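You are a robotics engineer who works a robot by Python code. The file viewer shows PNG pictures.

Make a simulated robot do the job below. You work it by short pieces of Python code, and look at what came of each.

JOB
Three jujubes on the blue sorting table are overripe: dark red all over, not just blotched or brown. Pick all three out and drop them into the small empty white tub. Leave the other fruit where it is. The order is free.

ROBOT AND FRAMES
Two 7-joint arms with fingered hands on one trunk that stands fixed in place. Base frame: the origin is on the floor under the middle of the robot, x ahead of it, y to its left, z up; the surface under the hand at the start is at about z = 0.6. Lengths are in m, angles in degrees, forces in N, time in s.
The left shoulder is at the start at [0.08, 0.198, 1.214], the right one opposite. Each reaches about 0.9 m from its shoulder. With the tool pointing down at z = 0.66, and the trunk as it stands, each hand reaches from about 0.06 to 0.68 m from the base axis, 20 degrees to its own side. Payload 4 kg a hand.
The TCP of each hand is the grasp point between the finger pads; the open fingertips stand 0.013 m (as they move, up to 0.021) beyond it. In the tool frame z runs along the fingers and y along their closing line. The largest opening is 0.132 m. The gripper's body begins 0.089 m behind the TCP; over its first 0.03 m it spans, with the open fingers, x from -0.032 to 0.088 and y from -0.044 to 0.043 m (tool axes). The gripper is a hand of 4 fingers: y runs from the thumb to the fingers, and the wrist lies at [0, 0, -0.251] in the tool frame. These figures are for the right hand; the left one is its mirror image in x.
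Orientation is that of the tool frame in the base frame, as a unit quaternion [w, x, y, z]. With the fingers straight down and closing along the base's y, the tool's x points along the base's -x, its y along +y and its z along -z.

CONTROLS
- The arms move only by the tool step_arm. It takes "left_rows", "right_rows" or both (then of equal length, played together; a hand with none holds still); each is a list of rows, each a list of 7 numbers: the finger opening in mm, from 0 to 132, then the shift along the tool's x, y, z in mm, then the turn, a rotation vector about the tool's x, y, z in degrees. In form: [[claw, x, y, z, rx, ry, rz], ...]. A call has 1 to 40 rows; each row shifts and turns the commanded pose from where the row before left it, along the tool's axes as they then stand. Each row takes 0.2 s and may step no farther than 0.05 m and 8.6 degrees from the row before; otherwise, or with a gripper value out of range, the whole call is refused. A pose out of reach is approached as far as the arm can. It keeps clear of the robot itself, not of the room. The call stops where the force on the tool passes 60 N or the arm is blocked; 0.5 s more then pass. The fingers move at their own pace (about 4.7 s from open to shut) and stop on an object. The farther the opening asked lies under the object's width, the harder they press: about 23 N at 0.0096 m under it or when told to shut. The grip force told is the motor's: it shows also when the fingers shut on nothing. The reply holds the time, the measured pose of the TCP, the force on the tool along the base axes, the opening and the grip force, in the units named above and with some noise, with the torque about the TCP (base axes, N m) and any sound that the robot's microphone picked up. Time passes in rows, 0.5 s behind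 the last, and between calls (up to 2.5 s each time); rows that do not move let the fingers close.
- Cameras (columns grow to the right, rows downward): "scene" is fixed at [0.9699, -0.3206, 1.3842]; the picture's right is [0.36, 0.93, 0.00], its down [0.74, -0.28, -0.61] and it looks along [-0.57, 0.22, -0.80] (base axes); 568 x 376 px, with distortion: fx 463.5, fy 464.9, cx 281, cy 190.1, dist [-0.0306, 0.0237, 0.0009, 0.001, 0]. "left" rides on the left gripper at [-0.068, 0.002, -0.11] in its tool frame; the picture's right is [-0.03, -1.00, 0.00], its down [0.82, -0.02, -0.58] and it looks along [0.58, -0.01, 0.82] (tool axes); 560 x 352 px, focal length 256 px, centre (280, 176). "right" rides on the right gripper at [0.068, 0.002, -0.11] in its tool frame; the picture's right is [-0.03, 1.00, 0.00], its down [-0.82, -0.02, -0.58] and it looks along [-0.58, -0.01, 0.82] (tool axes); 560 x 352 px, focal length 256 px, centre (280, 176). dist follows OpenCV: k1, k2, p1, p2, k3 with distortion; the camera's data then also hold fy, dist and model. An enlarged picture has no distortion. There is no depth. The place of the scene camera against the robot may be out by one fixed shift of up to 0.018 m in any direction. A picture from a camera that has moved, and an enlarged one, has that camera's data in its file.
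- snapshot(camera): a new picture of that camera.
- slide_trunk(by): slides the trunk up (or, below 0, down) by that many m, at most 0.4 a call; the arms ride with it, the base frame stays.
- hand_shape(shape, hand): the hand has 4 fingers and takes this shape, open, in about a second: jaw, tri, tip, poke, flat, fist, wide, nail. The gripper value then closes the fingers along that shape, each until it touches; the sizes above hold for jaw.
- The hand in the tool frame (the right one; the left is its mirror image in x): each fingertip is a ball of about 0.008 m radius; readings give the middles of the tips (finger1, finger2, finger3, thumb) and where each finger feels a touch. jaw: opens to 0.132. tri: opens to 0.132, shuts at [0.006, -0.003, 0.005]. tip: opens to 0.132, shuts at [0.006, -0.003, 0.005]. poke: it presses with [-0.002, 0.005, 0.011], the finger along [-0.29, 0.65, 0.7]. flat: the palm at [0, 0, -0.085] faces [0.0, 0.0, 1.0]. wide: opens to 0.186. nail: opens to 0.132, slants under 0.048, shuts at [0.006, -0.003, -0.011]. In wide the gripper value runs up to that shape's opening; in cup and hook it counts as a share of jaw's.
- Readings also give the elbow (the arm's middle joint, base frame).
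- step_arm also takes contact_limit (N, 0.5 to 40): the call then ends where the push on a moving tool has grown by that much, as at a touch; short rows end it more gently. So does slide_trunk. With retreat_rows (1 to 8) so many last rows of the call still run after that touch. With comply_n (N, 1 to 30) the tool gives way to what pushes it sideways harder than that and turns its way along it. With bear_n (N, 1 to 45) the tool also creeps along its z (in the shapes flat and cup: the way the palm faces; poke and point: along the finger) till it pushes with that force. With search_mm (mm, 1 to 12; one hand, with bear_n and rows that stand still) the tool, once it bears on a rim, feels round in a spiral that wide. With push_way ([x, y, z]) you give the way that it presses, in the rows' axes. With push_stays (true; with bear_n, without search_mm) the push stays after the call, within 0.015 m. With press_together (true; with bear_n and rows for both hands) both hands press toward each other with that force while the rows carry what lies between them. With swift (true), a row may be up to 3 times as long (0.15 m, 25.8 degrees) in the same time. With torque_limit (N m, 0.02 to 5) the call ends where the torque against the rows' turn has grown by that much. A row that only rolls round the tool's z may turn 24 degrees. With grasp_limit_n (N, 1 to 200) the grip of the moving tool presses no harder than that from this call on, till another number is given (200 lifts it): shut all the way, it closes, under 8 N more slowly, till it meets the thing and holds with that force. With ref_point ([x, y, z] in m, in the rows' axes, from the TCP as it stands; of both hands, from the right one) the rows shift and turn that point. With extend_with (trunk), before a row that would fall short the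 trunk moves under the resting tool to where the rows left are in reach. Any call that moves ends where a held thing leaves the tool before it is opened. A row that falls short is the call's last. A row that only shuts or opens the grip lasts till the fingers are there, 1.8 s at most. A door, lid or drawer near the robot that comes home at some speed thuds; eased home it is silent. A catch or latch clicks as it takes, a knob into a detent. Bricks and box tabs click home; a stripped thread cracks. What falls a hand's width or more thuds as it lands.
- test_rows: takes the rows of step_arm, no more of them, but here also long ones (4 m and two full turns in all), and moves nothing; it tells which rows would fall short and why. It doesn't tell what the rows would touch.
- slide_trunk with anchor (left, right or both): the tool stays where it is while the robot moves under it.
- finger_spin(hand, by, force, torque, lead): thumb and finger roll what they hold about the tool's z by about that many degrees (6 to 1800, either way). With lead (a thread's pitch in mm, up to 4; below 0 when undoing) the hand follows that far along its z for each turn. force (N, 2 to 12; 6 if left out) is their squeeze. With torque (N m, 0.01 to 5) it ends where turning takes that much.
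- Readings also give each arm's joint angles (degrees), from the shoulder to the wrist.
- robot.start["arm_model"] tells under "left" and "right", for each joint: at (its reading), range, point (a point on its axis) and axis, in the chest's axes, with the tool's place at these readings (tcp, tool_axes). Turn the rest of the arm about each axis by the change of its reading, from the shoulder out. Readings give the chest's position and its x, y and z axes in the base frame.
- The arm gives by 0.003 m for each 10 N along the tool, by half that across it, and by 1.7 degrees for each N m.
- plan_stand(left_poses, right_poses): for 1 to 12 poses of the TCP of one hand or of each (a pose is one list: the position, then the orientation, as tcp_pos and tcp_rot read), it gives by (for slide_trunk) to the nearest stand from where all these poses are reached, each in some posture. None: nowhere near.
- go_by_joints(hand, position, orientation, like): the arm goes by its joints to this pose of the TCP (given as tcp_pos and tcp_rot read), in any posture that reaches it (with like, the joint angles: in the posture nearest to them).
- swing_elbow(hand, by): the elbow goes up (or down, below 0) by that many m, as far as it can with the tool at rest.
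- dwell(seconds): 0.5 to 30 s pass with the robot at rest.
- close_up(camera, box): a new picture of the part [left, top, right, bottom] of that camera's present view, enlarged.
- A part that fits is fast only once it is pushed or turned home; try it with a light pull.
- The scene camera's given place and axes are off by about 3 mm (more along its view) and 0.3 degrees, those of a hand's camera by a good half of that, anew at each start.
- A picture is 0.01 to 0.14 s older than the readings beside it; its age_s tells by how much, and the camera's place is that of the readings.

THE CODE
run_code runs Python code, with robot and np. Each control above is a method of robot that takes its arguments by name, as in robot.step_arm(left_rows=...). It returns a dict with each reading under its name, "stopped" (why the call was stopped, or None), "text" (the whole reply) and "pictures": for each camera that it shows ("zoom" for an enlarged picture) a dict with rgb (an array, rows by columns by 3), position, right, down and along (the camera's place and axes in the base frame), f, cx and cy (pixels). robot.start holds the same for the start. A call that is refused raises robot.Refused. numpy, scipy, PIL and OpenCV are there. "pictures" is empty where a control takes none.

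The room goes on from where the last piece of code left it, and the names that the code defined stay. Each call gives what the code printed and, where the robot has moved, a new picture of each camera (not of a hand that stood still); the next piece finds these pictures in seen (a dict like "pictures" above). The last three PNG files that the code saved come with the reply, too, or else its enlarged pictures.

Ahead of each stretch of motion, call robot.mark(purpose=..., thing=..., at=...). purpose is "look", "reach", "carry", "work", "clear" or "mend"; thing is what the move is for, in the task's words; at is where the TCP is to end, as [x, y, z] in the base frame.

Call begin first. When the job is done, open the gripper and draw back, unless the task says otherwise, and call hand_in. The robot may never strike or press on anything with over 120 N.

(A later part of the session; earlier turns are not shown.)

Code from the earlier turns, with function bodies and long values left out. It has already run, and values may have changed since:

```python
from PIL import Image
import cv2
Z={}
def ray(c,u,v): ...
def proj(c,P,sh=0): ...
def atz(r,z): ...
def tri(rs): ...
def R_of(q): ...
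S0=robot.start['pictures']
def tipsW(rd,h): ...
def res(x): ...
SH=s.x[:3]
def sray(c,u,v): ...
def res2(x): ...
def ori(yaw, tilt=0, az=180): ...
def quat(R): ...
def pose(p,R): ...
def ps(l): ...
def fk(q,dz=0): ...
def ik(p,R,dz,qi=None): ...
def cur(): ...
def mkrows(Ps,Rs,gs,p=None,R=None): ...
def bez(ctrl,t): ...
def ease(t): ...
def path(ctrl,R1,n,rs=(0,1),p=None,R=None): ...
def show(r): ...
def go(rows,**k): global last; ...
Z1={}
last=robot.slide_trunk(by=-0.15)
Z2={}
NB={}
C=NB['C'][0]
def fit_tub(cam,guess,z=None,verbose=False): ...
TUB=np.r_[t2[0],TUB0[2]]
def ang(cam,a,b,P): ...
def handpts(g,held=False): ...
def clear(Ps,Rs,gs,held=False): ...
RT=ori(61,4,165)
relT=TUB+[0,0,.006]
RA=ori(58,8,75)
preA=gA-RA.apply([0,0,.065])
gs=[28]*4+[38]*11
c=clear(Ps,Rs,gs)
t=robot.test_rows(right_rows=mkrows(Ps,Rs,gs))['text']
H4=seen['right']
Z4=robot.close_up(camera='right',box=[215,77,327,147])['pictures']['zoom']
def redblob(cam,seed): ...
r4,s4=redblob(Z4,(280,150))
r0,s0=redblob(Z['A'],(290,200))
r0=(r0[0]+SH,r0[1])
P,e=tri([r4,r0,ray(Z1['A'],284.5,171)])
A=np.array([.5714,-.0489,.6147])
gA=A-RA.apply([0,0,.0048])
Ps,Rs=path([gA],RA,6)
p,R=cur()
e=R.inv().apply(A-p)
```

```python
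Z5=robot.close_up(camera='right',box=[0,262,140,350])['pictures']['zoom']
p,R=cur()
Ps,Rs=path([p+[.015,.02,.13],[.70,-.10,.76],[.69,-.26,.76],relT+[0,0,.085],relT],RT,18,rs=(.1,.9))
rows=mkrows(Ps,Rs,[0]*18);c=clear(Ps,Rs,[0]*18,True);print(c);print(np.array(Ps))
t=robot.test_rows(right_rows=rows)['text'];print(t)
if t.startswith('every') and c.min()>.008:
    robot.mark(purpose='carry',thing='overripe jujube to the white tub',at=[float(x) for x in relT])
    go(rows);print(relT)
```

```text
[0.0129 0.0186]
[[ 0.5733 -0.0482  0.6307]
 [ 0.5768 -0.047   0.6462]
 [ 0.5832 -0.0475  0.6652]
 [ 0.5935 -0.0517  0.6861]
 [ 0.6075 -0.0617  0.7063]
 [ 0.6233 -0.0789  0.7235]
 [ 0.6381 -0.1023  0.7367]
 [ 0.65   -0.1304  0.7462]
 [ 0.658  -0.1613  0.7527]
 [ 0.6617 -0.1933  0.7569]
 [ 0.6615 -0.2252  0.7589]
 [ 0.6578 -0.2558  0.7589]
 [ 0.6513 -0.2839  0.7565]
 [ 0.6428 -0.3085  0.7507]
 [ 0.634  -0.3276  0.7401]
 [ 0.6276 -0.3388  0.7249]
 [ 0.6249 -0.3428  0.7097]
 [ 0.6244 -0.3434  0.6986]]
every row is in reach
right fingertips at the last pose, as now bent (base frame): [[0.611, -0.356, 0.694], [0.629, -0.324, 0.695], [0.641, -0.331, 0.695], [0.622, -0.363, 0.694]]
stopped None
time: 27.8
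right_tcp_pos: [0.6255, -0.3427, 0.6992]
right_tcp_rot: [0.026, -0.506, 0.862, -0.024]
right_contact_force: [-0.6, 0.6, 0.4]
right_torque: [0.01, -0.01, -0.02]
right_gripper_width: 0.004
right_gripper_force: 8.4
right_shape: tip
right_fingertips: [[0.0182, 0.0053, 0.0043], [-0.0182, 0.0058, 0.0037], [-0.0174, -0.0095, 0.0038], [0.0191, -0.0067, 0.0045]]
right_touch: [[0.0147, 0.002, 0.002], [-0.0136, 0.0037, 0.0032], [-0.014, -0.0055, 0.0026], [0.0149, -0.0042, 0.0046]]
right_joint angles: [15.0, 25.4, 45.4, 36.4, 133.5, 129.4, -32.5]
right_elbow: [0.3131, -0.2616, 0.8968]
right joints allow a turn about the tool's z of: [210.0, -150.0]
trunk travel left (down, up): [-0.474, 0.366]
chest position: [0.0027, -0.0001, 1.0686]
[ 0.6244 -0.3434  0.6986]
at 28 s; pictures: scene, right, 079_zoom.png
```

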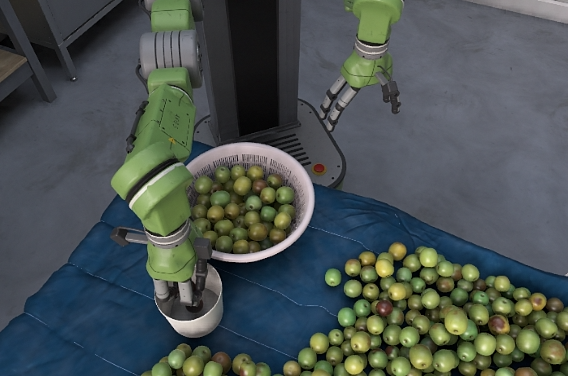

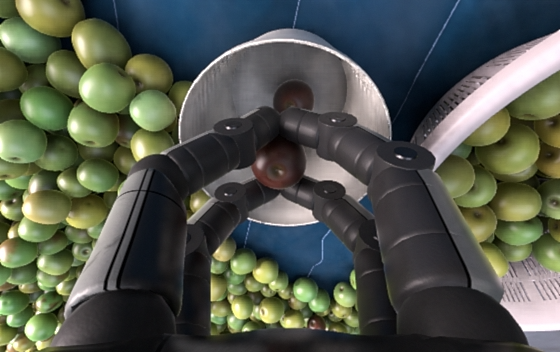

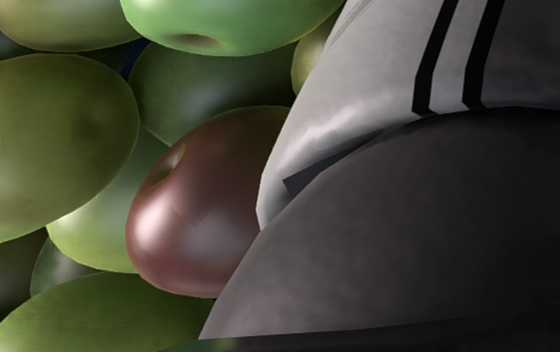

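```python
st,e=tri([ray(Z5,166,163),ray(Z2['C'],277,128),sray(Z['C'],241,194)]);print('stem',st-C,e,np.degrees(np.arctan2(*(st-C)[1::-1])))
for n,a,w,b in [('n1',(295,125),87,(440,135)),('n2',(378,168),84,(395,185)),('n3',(475,160),100,(400,275)),('n4',(307,35),96,(545,175))]:
    P,e=tri([sray(Z['C'],*a),ray(Z2['C'],*b)]);d=w*((P-Z['C']['position']-SH)@Z['C']['along'])/Z['C']['f'];NB[n]=(P,d);print(n,P,round(e[0],4),round(d,4))
for n,a,w,b in [('bigalt',(350,240),110,(297,230)),('bigalt2',(460,245),95,(297,230))]:
    print(n,tri([sray(Z['C'],*a),ray(Z2['C'],*b)]))
names=[n for n in NB if n!='C'];NP_=np.array([NB[n][0] for n in names]);NR=np.array([NB[n][1]/2 for n in names])
def fpts(g):
    yt=g/2000+.008;yd=np.interp(g,[0,5,37,54],[.024,.026,.038,.045]);yp=np.interp(g,[0,37,54],[.040,.050,.053])
    L=[]
    for sx in (1,-1):
        for sy in (1,-1):
            for t in np.linspace(0,1,5): L.append((sx*.018,sy*(yt+(yd-yt)*t),.0045-.021*t,.008+.002*t))
            L.append((sx*.018,sy*(yd+yp)/2,-.031,.01))
    return np.array(L)
def cl(P,R,gs):
    best=(1,None)
    for g in gs:
        h=fpts(g);W=P+R.apply(h[:,:3])
        D=np.linalg.norm(W[:,None]-NP_[None],axis=2)-NR[None]-h[:,3:4]
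        i=np.unravel_index(D.argmin(),D.shape)
        if D[i]<best[0]: best=(round(D[i],4),names[i[1]],g)
    return best
for tilt,az in ((19,193),(21,170),(21,215)):
  for yaw in range(-60,125,10):
    R=ori(yaw,tilt,az)
    print(tilt,az,yaw,[cl(C-R.apply([0,0,.0045+u]),R,[0,12,22]) for u in (0,.002)])
```

```text
stem [-0.0017 -0.0136  0.0039] [np.float64(0.0014522760668314904), np.float64(0.0013200058943917186), np.float64(0.00017918775480475505)] -97.09632942132987
n1 [ 0.724  -0.0218  0.6123] 0.0003 0.0257
n2 [ 0.7434 -0.0043  0.6096] 0.0001 0.0246
n3 [0.7527 0.0215 0.6152] 0.0005 0.0292
n4 [ 0.7026 -0.0078  0.6166] 0.0021 0.0287
bigalt (array([ 0.7615, -0.0251,  0.6309]), [np.float64(0.006767347194024879), np.float64(0.0067673471940248205)])
bigalt2 (array([0.7736, 0.0042, 0.6136]), [np.float64(0.00010804716973485622), np.float64(0.00010804716973490741)])
19 193 -60 [(np.float64(-0.0045), 'grn', 0), (np.float64(-0.004), 'grn', 0)]
19 193 -50 [(np.float64(-0.005), 'olive', 22), (np.float64(-0.0038), 'olive', 22)]
19 193 -40 [(np.float64(-0.0058), 'grn', 0), (np.float64(-0.0053), 'grn', 0)]
19 193 -30 [(np.float64(-0.0087), 'yel', 22), (np.float64(-0.0083), 'yel', 22)]
19 193 -20 [(np.float64(-0.0119), 'yel', 22), (np.float64(-0.0115), 'yel', 22)]
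19 193 -10 [(np.float64(-0.0136), 'yel', 22), (np.float64(-0.0124), 'yel', 22)]
19 193 0 [(np.float64(-0.0126), 'yel', 22), (np.float64(-0.0113), 'yel', 22)]
19 193 10 [(np.float64(-0.0101), 'grn', 22), (np.float64(-0.0088), 'grn', 22)]
19 193 20 [(np.float64(-0.0065), 'grn', 22), (np.float64(-0.0054), 'grn', 22)]
19 193 30 [(np.float64(-0.0039), 'small', 0), (np.float64(-0.0028), 'teal', 12)]
19 193 40 [(np.float64(-0.0072), 'yel', 22), (np.float64(-0.0063), 'yel', 22)]
19 193 50 [(np.float64(-0.0114), 'yel', 22), (np.float64(-0.0102), 'yel', 22)]
19 193 60 [(np.float64(-0.0136), 'yel', 22), (np.float64(-0.0122), 'yel', 22)]
19 193 70 [(np.float64(-0.0127), 'yel', 22), (np.float64(-0.0122), 'yel', 22)]
19 193 80 [(np.float64(-0.0127), 'grn', 22), (np.float64(-0.0119), 'grn', 22)]
19 193 90 [(np.float64(-0.0112), 'grn', 22), (np.float64(-0.0105), 'grn', 22)]
19 193 100 [(np.float64(-0.0083), 'teal', 22), (np.float64(-0.0077), 'grn', 12)]
19 193 110 [(np.float64(-0.0071), 'teal', 22), (np.float64(-0.0059), 'teal', 22)]
19 193 120 [(np.float64(-0.0045), 'grn', 0), (np.float64(-0.004), 'grn', 0)]
21 170 -60 [(np.float64(-0.0048), 'olive', 22), (np.float64(-0.0038), 'olive', 22)]
21 170 -50 [(np.float64(-0.0056), 'olive', 22), (np.float64(-0.0046), 'olive', 22)]
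21 170 -40 [(np.float64(-0.007), 'yel', 0), (np.float64(-0.0067), 'yel', 0)]
21 170 -30 [(np.float64(-0.0103), 'yel', 12), (np.float64(-0.01), 'yel', 12)]
21 170 -20 [(np.float64(-0.0145), 'yel', 22), (np.float64(-0.014), 'yel', 22)]
21 170 -10 [(np.float64(-0.0169), 'yel', 22), (np.float64(-0.0162), 'yel', 22)]
21 170 0 [(np.float64(-0.0159), 'yel', 22), (np.float64(-0.0146), 'yel', 22)]
21 170 10 [(np.float64(-0.012), 'yel', 22), (np.float64(-0.0108), 'yel', 22)]
21 170 20 [(np.float64(-0.0067), 'yel', 22), (np.float64(-0.0059), 'yel', 22)]
21 170 30 [(np.float64(-0.0058), 'yel', 22), (np.float64(-0.005), 'yel', 22)]
21 170 40 [(np.float64(-0.0111), 'yel', 22), (np.float64(-0.01), 'yel', 22)]
21 170 50 [(np.float64(-0.0154), 'yel', 22), (np.float64(-0.0139), 'yel', 22)]
21 170 60 [(np.float64(-0.0169), 'yel', 22), (np.float64(-0.0162), 'yel', 22)]
21 170 70 [(np.float64(-0.0151), 'yel', 22), (np.float64(-0.0146), 'yel', 22)]
21 170 80 [(np.float64(-0.0109), 'grn', 22), (np.float64(-0.0105), 'yel', 22)]
21 170 90 [(np.float64(-0.0095), 'grn', 22), (np.float64(-0.0082), 'grn', 22)]
21 170 100 [(np.float64(-0.007), 'grn', 12), (np.float64(-0.0059), 'grn', 12)]
21 170 110 [(np.float64(-0.0051), 'teal', 22), (np.float64(-0.0041), 'grn', 0)]
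21 170 120 [(np.float64(-0.0048), 'olive', 22), (np.float64(-0.0038), 'olive', 22)]
21 215 -60 [(np.float64(-0.007), 'teal', 22), (np.float64(-0.0056), 'teal', 22)]
21 215 -50 [(np.float64(-0.0046), 'olive', 22), (np.float64(-0.0039), 'grn', 0)]
21 215 -40 [(np.float64(-0.0058), 'grn', 0), (np.float64(-0.0058), 'grn', 0)]
21 215 -30 [(np.float64(-0.0077), 'grn', 12), (np.float64(-0.0077), 'grn', 12)]
21 215 -20 [(np.float64(-0.0106), 'grn', 22), (np.float64(-0.0106), 'grn', 22)]
21 215 -10 [(np.float64(-0.0138), 'grn', 22), (np.float64(-0.0129), 'grn', 22)]
21 215 0 [(np.float64(-0.015), 'grn', 22), (np.float64(-0.0138), 'grn', 22)]
21 215 10 [(np.float64(-0.0127), 'grn', 22), (np.float64(-0.0118), 'grn', 22)]
21 215 20 [(np.float64(-0.009), 'grn', 22), (np.float64(-0.0079), 'grn', 22)]
21 215 30 [(np.float64(-0.005), 'teal', 12), (np.float64(-0.0044), 'teal', 12)]
21 215 40 [(np.float64(-0.0045), 'small', 0), (np.float64(-0.0028), 'yel', 22)]
21 215 50 [(np.float64(-0.0077), 'yel', 22), (np.float64(-0.0066), 'yel', 22)]
21 215 60 [(np.float64(-0.0112), 'grn', 22), (np.float64(-0.0103), 'grn', 22)]
21 215 70 [(np.float64(-0.0144), 'grn', 22), (np.float64(-0.0133), 'grn', 22)]
21 215 80 [(np.float64(-0.0147), 'grn', 22), (np.float64(-0.0136), 'grn', 22)]
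21 215 90 [(np.float64(-0.0119), 'grn', 22), (np.float64(-0.0118), 'grn', 22)]
21 215 100 [(np.float64(-0.0095), 'teal', 22), (np.float64(-0.0087), 'grn', 12)]
21 215 110 [(np.float64(-0.0089), 'teal', 22), (np.float64(-0.0078), 'teal', 22)]
21 215 120 [(np.float64(-0.007), 'teal', 22), (np.float64(-0.0056), 'teal', 22)]
at 28 s; pictures: none, as the robot has not moved
```

```python
NB['n5']=(np.array([0.7736,0.0042,0.6136]),.027)
names=[n for n in NB if n!='C'];NP_=np.array([NB[n][0] for n in names]);NR=np.array([NB[n][1]/2 for n in names])
def cl2(P,R,gs):
    m=np.ones(len(names))
    for g in gs:
        h=fpts(g);W=P+R.apply(h[:,:3])
        m=np.minimum(m,(np.linalg.norm(W[:,None]-NP_[None],axis=2)-NR[None]-h[:,3:4]).min(0))
    return m
from scipy.optimize import minimize
for tilt in (16,18,20,23):
    for u in (0.001,.003):
        def f(x):
            R=ori(x[0],tilt,x[1]);return -cl2(C-R.apply([0,x[2]/1000,.0045+u]),R,[0,10,20]).min()*1000
        s=minimize(f,[33,200,0.5],method='Nelder-Mead');x=s.x;R=ori(x[0],tilt,x[1]);P=C-R.apply([0,x[2]/1000,.0045+u])
        print(tilt,u,x.round(1),{n:round(float(v)*1000,1) for n,v in zip(names,cl2(P,R,[0,10,20])) if v<.004})
    p,R_=cur()
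    Ps,Rs=path([p+[0,0,.13],P-R.apply([0,0,.15]),P],R,20)
    print(robot.test_rows(right_rows=mkrows(Ps,Rs,[0]*20))['text'][:330],ik(P,R,-.147))
```

```text
16 0.001 [ 29.6 179.4   0.6] {'yel': -2.1, 'grn': -1.1, 'teal': -2.1, 'olive': -0.6, 'small': -2.0, 'big': -2.1, 'n1': 0.2}
16 0.003 [ 27.2 172.5   0.6] {'yel': -0.6, 'grn': -0.5, 'teal': -0.6, 'olive': 0.6, 'small': 0.2, 'big': -0.6, 'n1': 1.0}
every row is in reach
right fingertips at the last pose, as now bent (base frame): [[0.726, -0.045, 0.631], [0.757, -0.029, 0.64], [0.763, -0.041, 0.641], [0.731, -0.057, 0.633]] (array([-15.4433,  66.993 ,  -4.8463,  20.7223, 150.369 ,  80.789 ,  56.8688]), np.float64(0.017750330047178686))
18 0.001 [ 40.2 221.5   0.4] {'yel': -2.0, 'grn': -2.4, 'teal': -2.4, 'olive': -1.6, 'small': -2.4, 'big': 1.2, 'g2': 3.4, 'n1': 3.9}
18 0.003 [ 26.4 171.9   0.6] {'yel': -0.9, 'grn': -0.3, 'teal': -0.9, 'olive': 0.4, 'small': -0.5, 'big': -0.2, 'n1': 0.1}
every row is in reach
right fingertips at the last pose, as now bent (base frame): [[0.726, -0.044, 0.63], [0.757, -0.029, 0.64], [0.763, -0.041, 0.642], [0.731, -0.056, 0.632]] (array([-15.8397,  59.3825,  -0.4137,  28.9196, 147.8514,  84.9524,  56.1814]), np.float64(0.0036130840480779474))
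20 0.001 [ 41.5 228.   -1.2] {'yel': -2.6, 'grn': -2.6, 'teal': -2.6, 'olive': -2.3, 'small': -2.4, 'big': 1.5, 'n1': 3.6}
20 0.003 [ 35.2 198.    1.2] {'yel': -1.6, 'grn': 1.0, 'teal': -1.6, 'olive': -1.1, 'small': -1.6, 'big': 2.2, 'n1': 2.9}
every row is in reach
right fingertips at the last pose, as now bent (base frame): [[0.727, -0.048, 0.629], [0.755, -0.029, 0.642], [0.763, -0.04, 0.643], [0.734, -0.059, 0.63]] (array([-12.338 ,  54.2273,  -2.9537,  42.4272, 156.3284,  87.8874,  41.1676]), np.float64(0.007060652906523401))
23 0.001 [ 40.4 233.2   0.5] {'yel': 0.2, 'grn': -3.2, 'teal': -3.2, 'olive': -1.5, 'small': -3.2, 'big': 2.5, 'g2': 3.1, 'n1': 4.0}
23 0.003 [ 42.1 219.9   0.3] {'yel': -1.4, 'grn': -2.2, 'teal': -2.2, 'olive': -1.9, 'small': -2.2}
right hand would fall short: row 20 (row 20: joint 5 at its end (1 is at the shoulder); short by 0.009 m and 1.0 degrees; another posture of the arm reaches the last pose; with extend_with the robot looks for a place from which the rows are in reach)
right fingertips at the last pose, as now bent (base frame): [[0.728, -0.049, 0 (array([ -9.2991,  56.8265, -12.1035,  50.7291, 164.    ,  90.2968,  29.8538]), np.float64(7.969194978851803))
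at 28 s; pictures: scene
```

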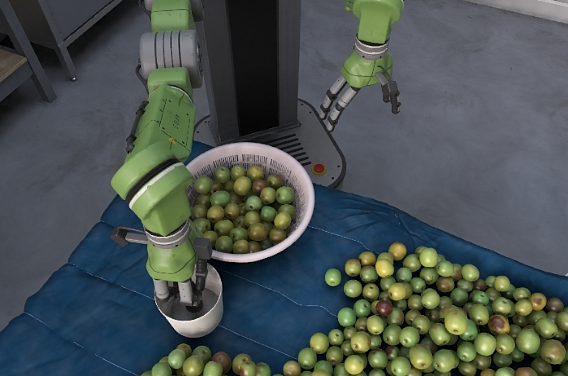

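```python
RC=ori(31,16,186)
gC=C-RC.apply([0,0,.0065]);preC=gC-RC.apply([0,0,.045])
p,R=cur()
Ps,Rs=path([p+[0,0,.12],[.68,-.17,.76],preC-RC.apply([0,0,.08]),preC],RC,15,rs=(.1,.9))
gs=[22]*15
c=clear(Ps,Rs,gs);print(c);print(np.array(Ps))
t=robot.test_rows(right_rows=mkrows(Ps+[gC],Rs+[RC],gs+[22]))['text'];print(t)
if t.startswith('every') and c.min()>.008:
    robot.mark(purpose='clear',thing='overripe jujube into the white tub',at=[float(x) for x in p])
    go([[22,0,0,0,0,0,0]])
    if 'right_touch' not in last:
        robot.mark(purpose='reach',thing='overripe jujube on the heap',at=[float(x) for x in gC])
        go(mkrows(Ps,Rs,gs));print(preC)
        H6=robot.snapshot(camera='right')['pictures']['right']
        Z6=robot.close_up(camera='right',box=[184,64,376,184])['pictures']['zoom']
        im=cv2.resize(Z6['rgb'],None,fx=2,fy=2,interpolation=cv2.INTER_CUBIC)
        for n,(P,d) in NB.items():
            uv=proj(Z6,P)[0]*2;rad=d*Z6['f']/((P-Z6['position'])@Z6['along'])
            cv2.circle(im,tuple(int(x) for x in uv),int(rad),(255,255,255),1);cv2.putText(im,n,tuple(int(x) for x in uv),0,.5,(255,255,255),1)
        Image.fromarray(im).save('c6.png')
```

```text
[0.0185 0.0246]
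[[ 0.6257 -0.3419  0.7115]
 [ 0.6272 -0.3374  0.7291]
 [ 0.6311 -0.3247  0.7479]
 [ 0.638  -0.3023  0.7618]
 [ 0.6466 -0.2741  0.7689]
 [ 0.6562 -0.2429  0.7709]
 [ 0.6661 -0.2103  0.7694]
 [ 0.6763 -0.1776  0.7651]
 [ 0.6864 -0.1457  0.7587]
 [ 0.6963 -0.1156  0.7503]
 [ 0.7059 -0.0888  0.7397]
 [ 0.715  -0.0667  0.7265]
 [ 0.7231 -0.0517  0.7108]
 [ 0.7291 -0.0448  0.6951]
 [ 0.7328 -0.0433  0.6834]]
every row is in reach
right fingertips at the last pose, as now bent (base frame): [[0.726, -0.045, 0.63], [0.756, -0.028, 0.64], [0.763, -0.04, 0.64], [0.732, -0.057, 0.631]]
stopped None
time: 29.3
right_tcp_pos: [0.6255, -0.3429, 0.6992]
right_tcp_rot: [0.026, -0.506, 0.862, -0.024]
right_contact_force: [0.4, -0.3, 0.1]
right_mean force: [-0.15, -0.16, -0.04]
right_torque: [-0.04, -0.03, -0.01]
right_gripper_width: 0.0227
right_gripper_force: 0.2
right_shape: tip
right_fingertips: [[0.0179, 0.0193, 0.0049], [-0.018, 0.0189, 0.0058], [-0.0184, -0.0195, 0.0051], [0.0184, -0.0192, 0.0051]]
right_joint angles: [15.0, 25.4, 45.4, 36.4, 133.5, 129.4, -32.5]
right_elbow: [0.3131, -0.2616, 0.8968]
right joints allow a turn about the tool's z of: [210.0, -150.0]
trunk travel left (down, up): [-0.474, 0.366]
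chest position: [0.0027, -0.0001, 1.0686]
stopped None
time: 33.5
right_tcp_pos: [0.7313, -0.0422, 0.6815]
right_tcp_rot: [0.138, -0.27, 0.953, -0.024]
right_contact_force: [0.2, 1.0, -0.5]
right_torque: [0.01, 0.03, 0.0]
right_gripper_width: 0.0227
right_gripper_force: 0.1
right_shape: tip
right_fingertips: [[0.0179, 0.0193, 0.0049], [-0.018, 0.0189, 0.0058], [-0.0184, -0.0195, 0.0051], [0.0184, -0.0192, 0.0051]]
right_joint angles: [-14.3, 49.0, 12.5, 38.0, 146.6, 100.6, 41.6]
right_elbow: [0.3644, -0.1269, 0.9112]
right joints allow a turn about the tool's z of: [130.0, -220.0]
trunk travel left (down, up): [-0.474, 0.366]
chest position: [0.0015, 0.0004, 1.0677]
[ 0.7328 -0.0433  0.6834]
at 34 s; pictures: scene, right, c6.png
```

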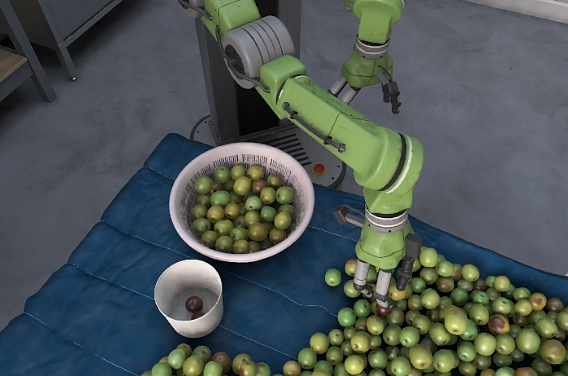

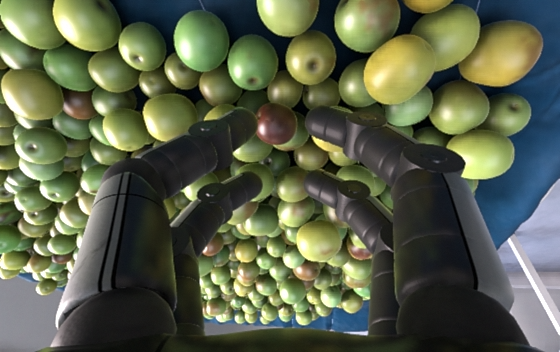

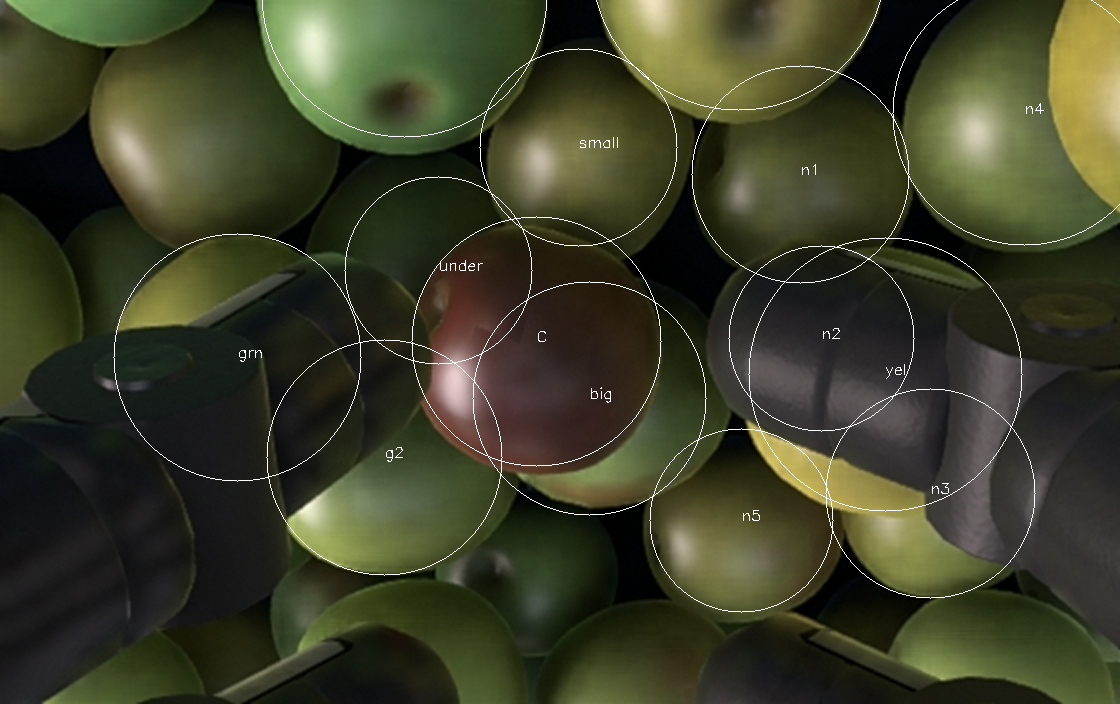

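```python
C2=atz(ray(Z6,269,175),.6342)+RC.apply([0,-.0005,0]);print(C,C2)
gC=C2-RC.apply([0,0,.006])
Ps,Rs=path([gC-RC.apply([0,0,.025]),gC],RC,6,rs=(0,.5))
robot.mark(purpose='reach',thing='overripe jujube on the heap',at=[float(x) for x in gC])
go(mkrows(Ps,Rs,[22]*6),contact_limit=4);print(gC)
p,R=cur();print(R.inv().apply(C2-p))
Z7=robot.close_up(camera='right',box=[184,94,376,214])['pictures']['zoom']
Z7s=robot.close_up(camera='scene',box=[337,277,431,339])['pictures']['zoom']
```

```text
[ 0.7469 -0.0418  0.6339] [ 0.7479 -0.0416  0.6343]
stopped None
time: 36.3
right_tcp_pos: [0.7459, -0.0422, 0.6423]
right_tcp_rot: [0.136, -0.262, 0.955, -0.022]
right_contact_force: [-0.2, -0.5, 0.5]
right_torque: [0.05, 0.03, 0.03]
right_gripper_width: 0.0222
right_gripper_force: 0.1
right_shape: tip
right_fingertips: [[0.0179, 0.0193, 0.0049], [-0.018, 0.0189, 0.0058], [-0.0184, -0.0195, 0.0051], [0.0184, -0.0192, 0.0051]]
right_touch: [-, [-0.0119, 0.0369, -0.0054], -, -]
right_joint angles: [-13.9, 60.7, -0.3, 27.0, 153.1, 85.0, 49.0]
right_elbow: [0.3818, -0.1234, 0.9349]
right joints allow a turn about the tool's z of: [120.0, -220.0]
trunk travel left (down, up): [-0.474, 0.366]
chest position: [0.0015, 0.0004, 1.0677]
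[ 0.7462 -0.0418  0.64  ]
[0.     0.0004 0.0083]
at 36 s; pictures: scene, right, 095_zoom.png, 096_zoom.png
```

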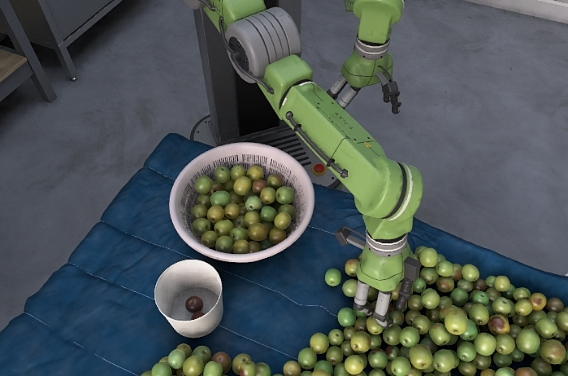

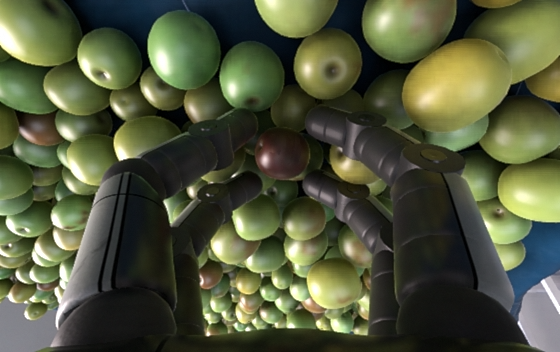

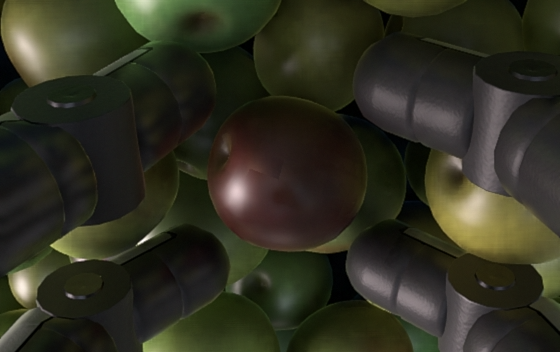

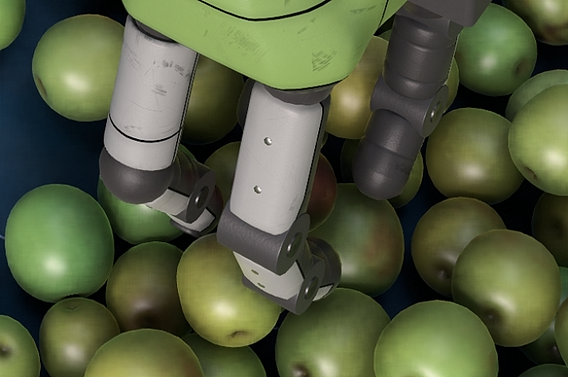

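```python
go([[0,0,0,1.3,0,0,0],[0,0,0,1.4,0,0,0],[0,0,0,0,0,0,0]],grasp_limit_n=8)
p,R=cur();print(R.inv().apply(C2-p))
Z8=robot.close_up(camera='right',box=[184,94,376,214])['pictures']['zoom']
Z8s=robot.close_up(camera='scene',box=[337,277,431,339])['pictures']['zoom']
```

```text
stopped None
time: 37.4
right_tcp_pos: [0.746, -0.0409, 0.6397]
right_tcp_rot: [0.137, -0.262, 0.955, -0.022]
right_contact_force: [-2.0, 0.2, 3.4]
right_torque: [0.03, -0.01, 0.03]
right_gripper_width: 0.0015
right_gripper_force: 2.9
right_shape: tip
right_fingertips: [[0.018, 0.0125, 0.0063], [-0.0183, 0.0085, 0.0051], [-0.018, -0.0064, 0.0061], [0.0178, -0.0096, 0.0051]]
right_touch: [[0.0121, 0.0089, 0.0047], [-0.0155, 0.0064, 0.0111], [-0.0141, -0.0022, 0.0051], [0.0135, -0.0058, 0.005]]
right_joint angles: [-14.0, 61.4, -1.0, 26.4, 153.5, 84.0, 49.5]
right_elbow: [0.3808, -0.1206, 0.9387]
right joints allow a turn about the tool's z of: [120.0, -220.0]
trunk travel left (down, up): [-0.474, 0.366]
chest position: [0.001, 0.0005, 1.0677]
[ 0.0002 -0.0009  0.0057]
at 38 s; pictures: scene, right, 099_zoom.png, 100_zoom.png
```

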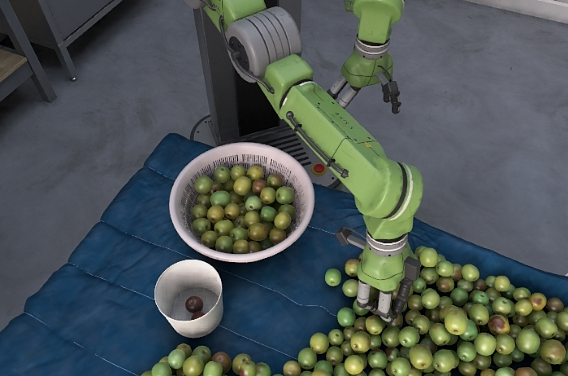

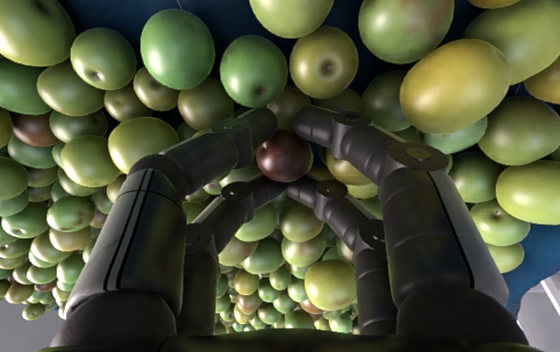

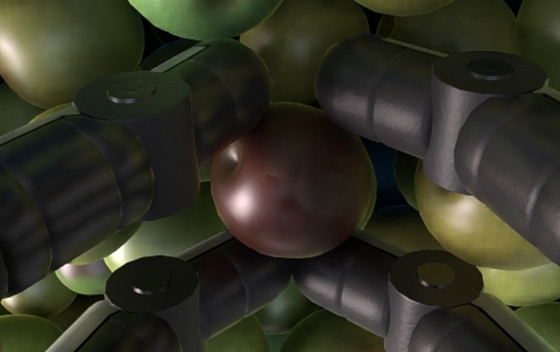

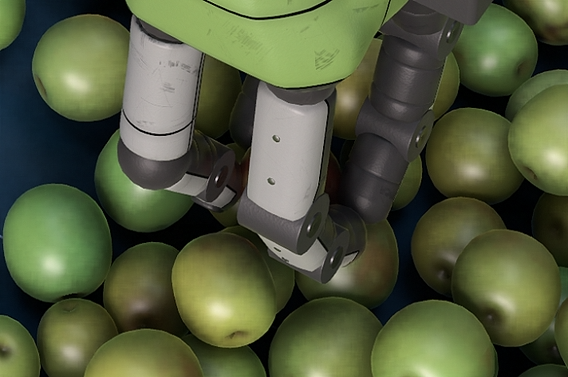

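```python
p,R=cur()
up=[p,p,p-R.apply([0,0,.004]),p-R.apply([0,0,.012]),p-R.apply([0,0,.024])]
Ps,Rs=path([p-R.apply([0,0,.13]),[.68,-.20,.77],relT+[0,0,.085],relT],RT,15,rs=(.12,.9),p=up[-1],R=R)
Ps=up+Ps;Rs=[R]*5+Rs
rows=mkrows(Ps,Rs,[0]*20);c=clear(Ps,Rs,[0]*20,True);print(c)
t=robot.test_rows(right_rows=rows)['text'];print(t)
print(fit_tub(robot.close_up(camera='scene',box=[135,255,259,340])['pictures']['zoom'],TUB))
if t.startswith('every') and c.min()>.008:
    robot.mark(purpose='carry',thing='overripe jujube to the white tub',at=[float(x) for x in relT])
    go(rows);print(relT)
Z9s=robot.close_up(camera='scene',box=[337,277,431,339])['pictures']['zoom']
```

```text
[0.0129 0.0232]
every row is in reach
right fingertips at the last pose, as now bent (base frame): [[0.61, -0.357, 0.692], [0.627, -0.325, 0.692], [0.638, -0.331, 0.693], [0.621, -0.364, 0.693]]
(array([ 0.6246, -0.3434]), np.float64(0.0007452768072485488))
stopped None
time: 43.0
right_tcp_pos: [0.623, -0.3438, 0.6973]
right_tcp_rot: [0.025, -0.506, 0.862, -0.025]
right_contact_force: [0.3, 0.6, -1.0]
right_torque: [-0.01, 0.04, 0.02]
right_gripper_width: 0.0007
right_gripper_force: 7.8
right_shape: tip
right_fingertips: [[0.0179, 0.0058, 0.0042], [-0.0177, 0.0065, 0.0045], [-0.0186, -0.0053, 0.0048], [0.0197, -0.0058, 0.0031]]
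right_touch: [[0.0151, 0.0034, 0.004], -, -, [0.0156, -0.0015, 0.0035]]
right_joint angles: [15.1, 25.8, 42.3, 40.3, 132.1, 131.4, -33.9]
right_elbow: [0.3142, -0.2584, 0.8883]
right joints allow a turn about the tool's z of: [210.0, -150.0]
trunk travel left (down, up): [-0.474, 0.366]
chest position: [0.0023, -0.0014, 1.068]
[ 0.6244 -0.3434  0.6986]
at 43 s; pictures: scene, right, 103_zoom.png, 105_zoom.png
```

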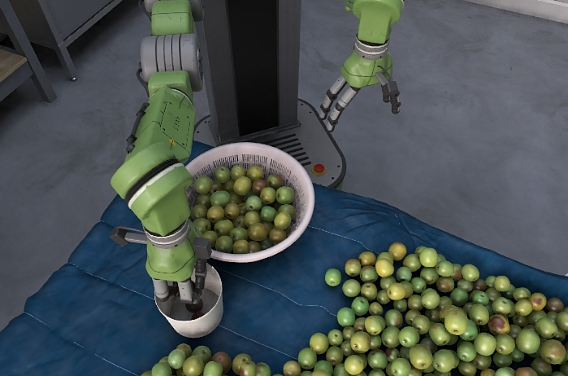

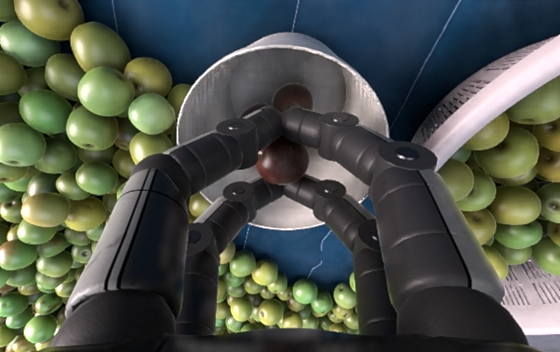

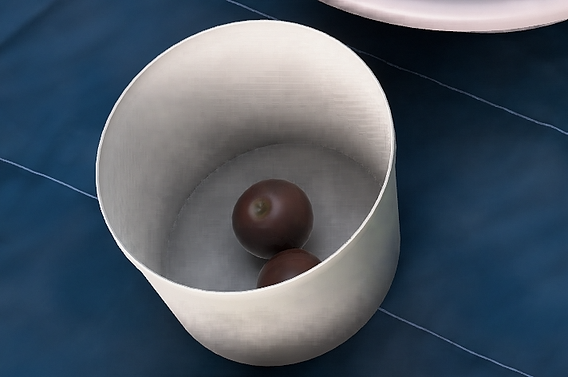

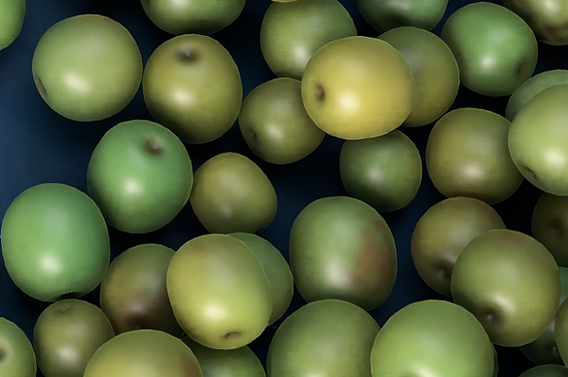

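```python
p,R=cur()
end=p+[-.04,-.01,.14]
Ps,Rs=path([p+[0,0,.09],end],R,9)
gs=[22,22,22]+[70]*6
print(clear(Ps,Rs,gs));t=robot.test_rows(right_rows=mkrows(Ps,Rs,gs))['text'];print(t)
robot.mark(purpose='clear',thing='overripe jujube into the white tub',at=[float(x) for x in end])
go([[22,0,0,0,0,0,0]]+mkrows(Ps,Rs,gs))
Tf=robot.close_up(camera='scene',box=[135,255,259,340])['pictures']['zoom'];print(fit_tub(Tf,TUB))
Hf=robot.snapshot(camera='right')['pictures']['right'];u,v=proj(Hf,TUB-[0,0,.05])[0];v=max(v,60)
Zf=robot.close_up(camera='right',box=[int(u-96),int(v-60),int(u+96),int(v+60)])['pictures']['zoom']
Sf=robot.snapshot(camera='scene')['pictures']['scene']
Image.fromarray(Tf['rgb']).save('f1.png');Image.fromarray(Zf['rgb']).save('f2.png')
d=np.abs(Sf['rgb'].astype(int)-S0['scene']['rgb']).clip(0,85).astype(np.uint8)*3
Image.fromarray(cv2.resize(d,None,fx=2,fy=2)).save('f3.png')
```

```text
[0.0151 0.0206]
every row is in reach
right fingertips at the last pose, as now bent (base frame): [[0.571, -0.367, 0.832], [0.588, -0.336, 0.832], [0.598, -0.341, 0.833], [0.581, -0.374, 0.833]]
stopped None
time: 46.1
right_tcp_pos: [0.5841, -0.3534, 0.8373]
right_tcp_rot: [0.026, -0.506, 0.862, -0.024]
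right_contact_force: [0.3, -0.1, -1.2]
right_torque: [0.0, 0.0, 0.01]
right_gripper_width: 0.0697
right_gripper_force: 0.2
right_shape: tip
right_fingertips: [[0.0179, 0.0426, 0.0057], [-0.018, 0.0434, 0.005], [-0.018, -0.0429, 0.0048], [0.0199, -0.0433, 0.0053]]
right_joint angles: [17.3, 21.9, 74.4, 24.0, 112.4, 157.0, -56.0]
right_elbow: [0.2937, -0.2639, 0.9677]
right joints allow a turn about the tool's z of: [230.0, -130.0]
trunk travel left (down, up): [-0.478, 0.362]
chest position: [0.0022, -0.0014, 1.068]
(array([ 0.6246, -0.3435]), np.float64(0.00012236513005516036))
at 46 s; pictures: scene, right, f1.png, f2.png, f3.png
```

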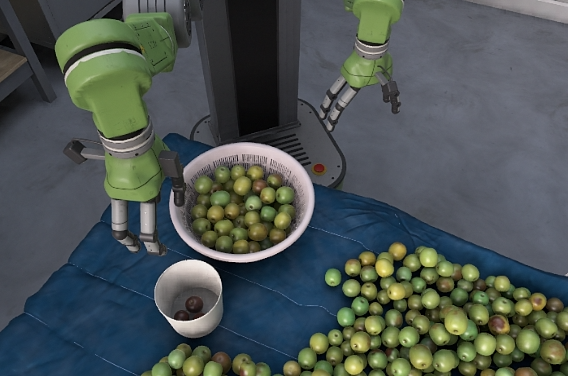

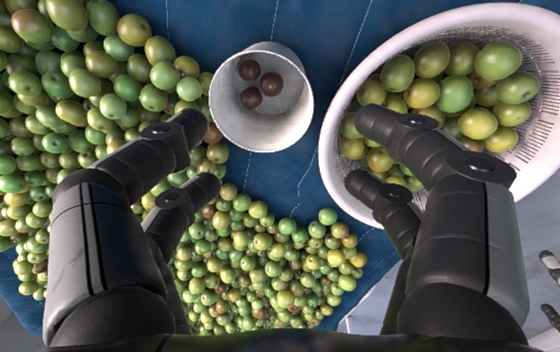

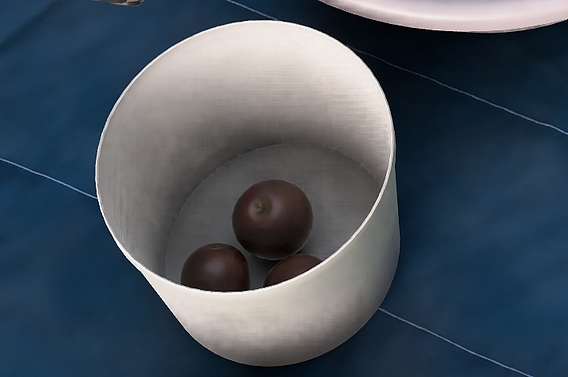

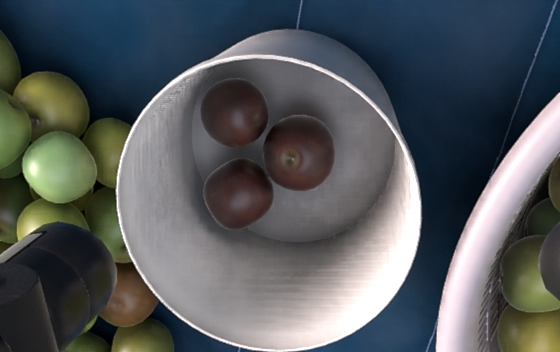

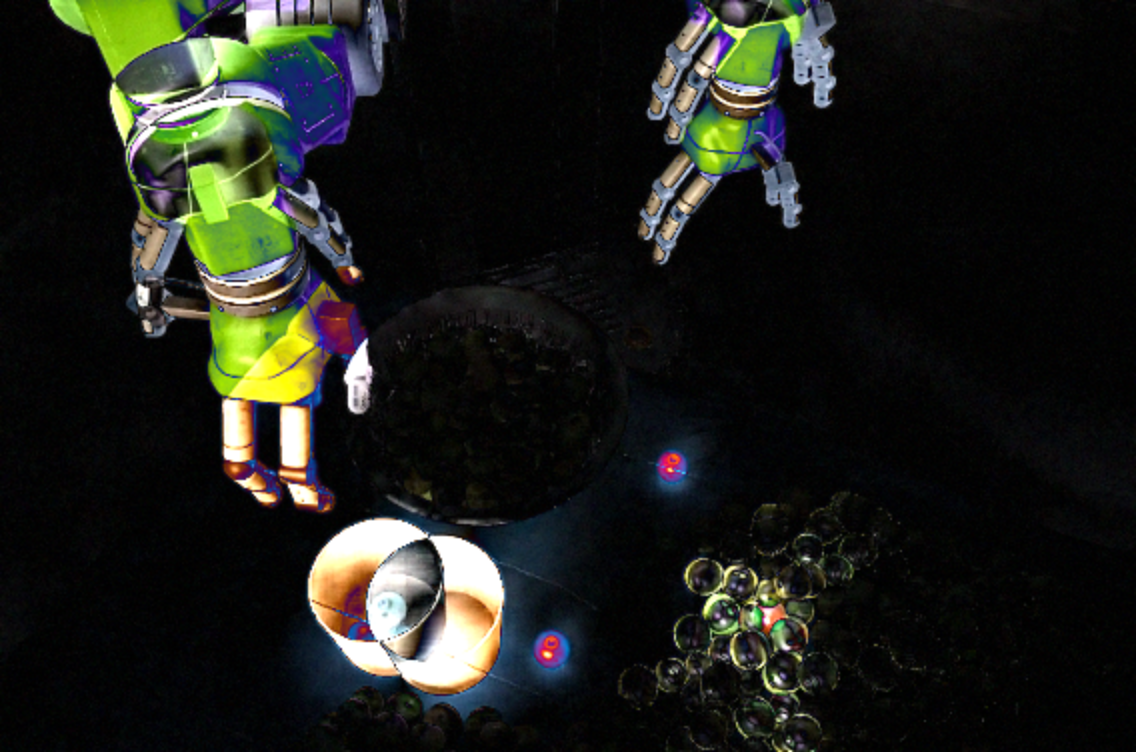

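Request:
hand_in()

```text
Handed in.
```

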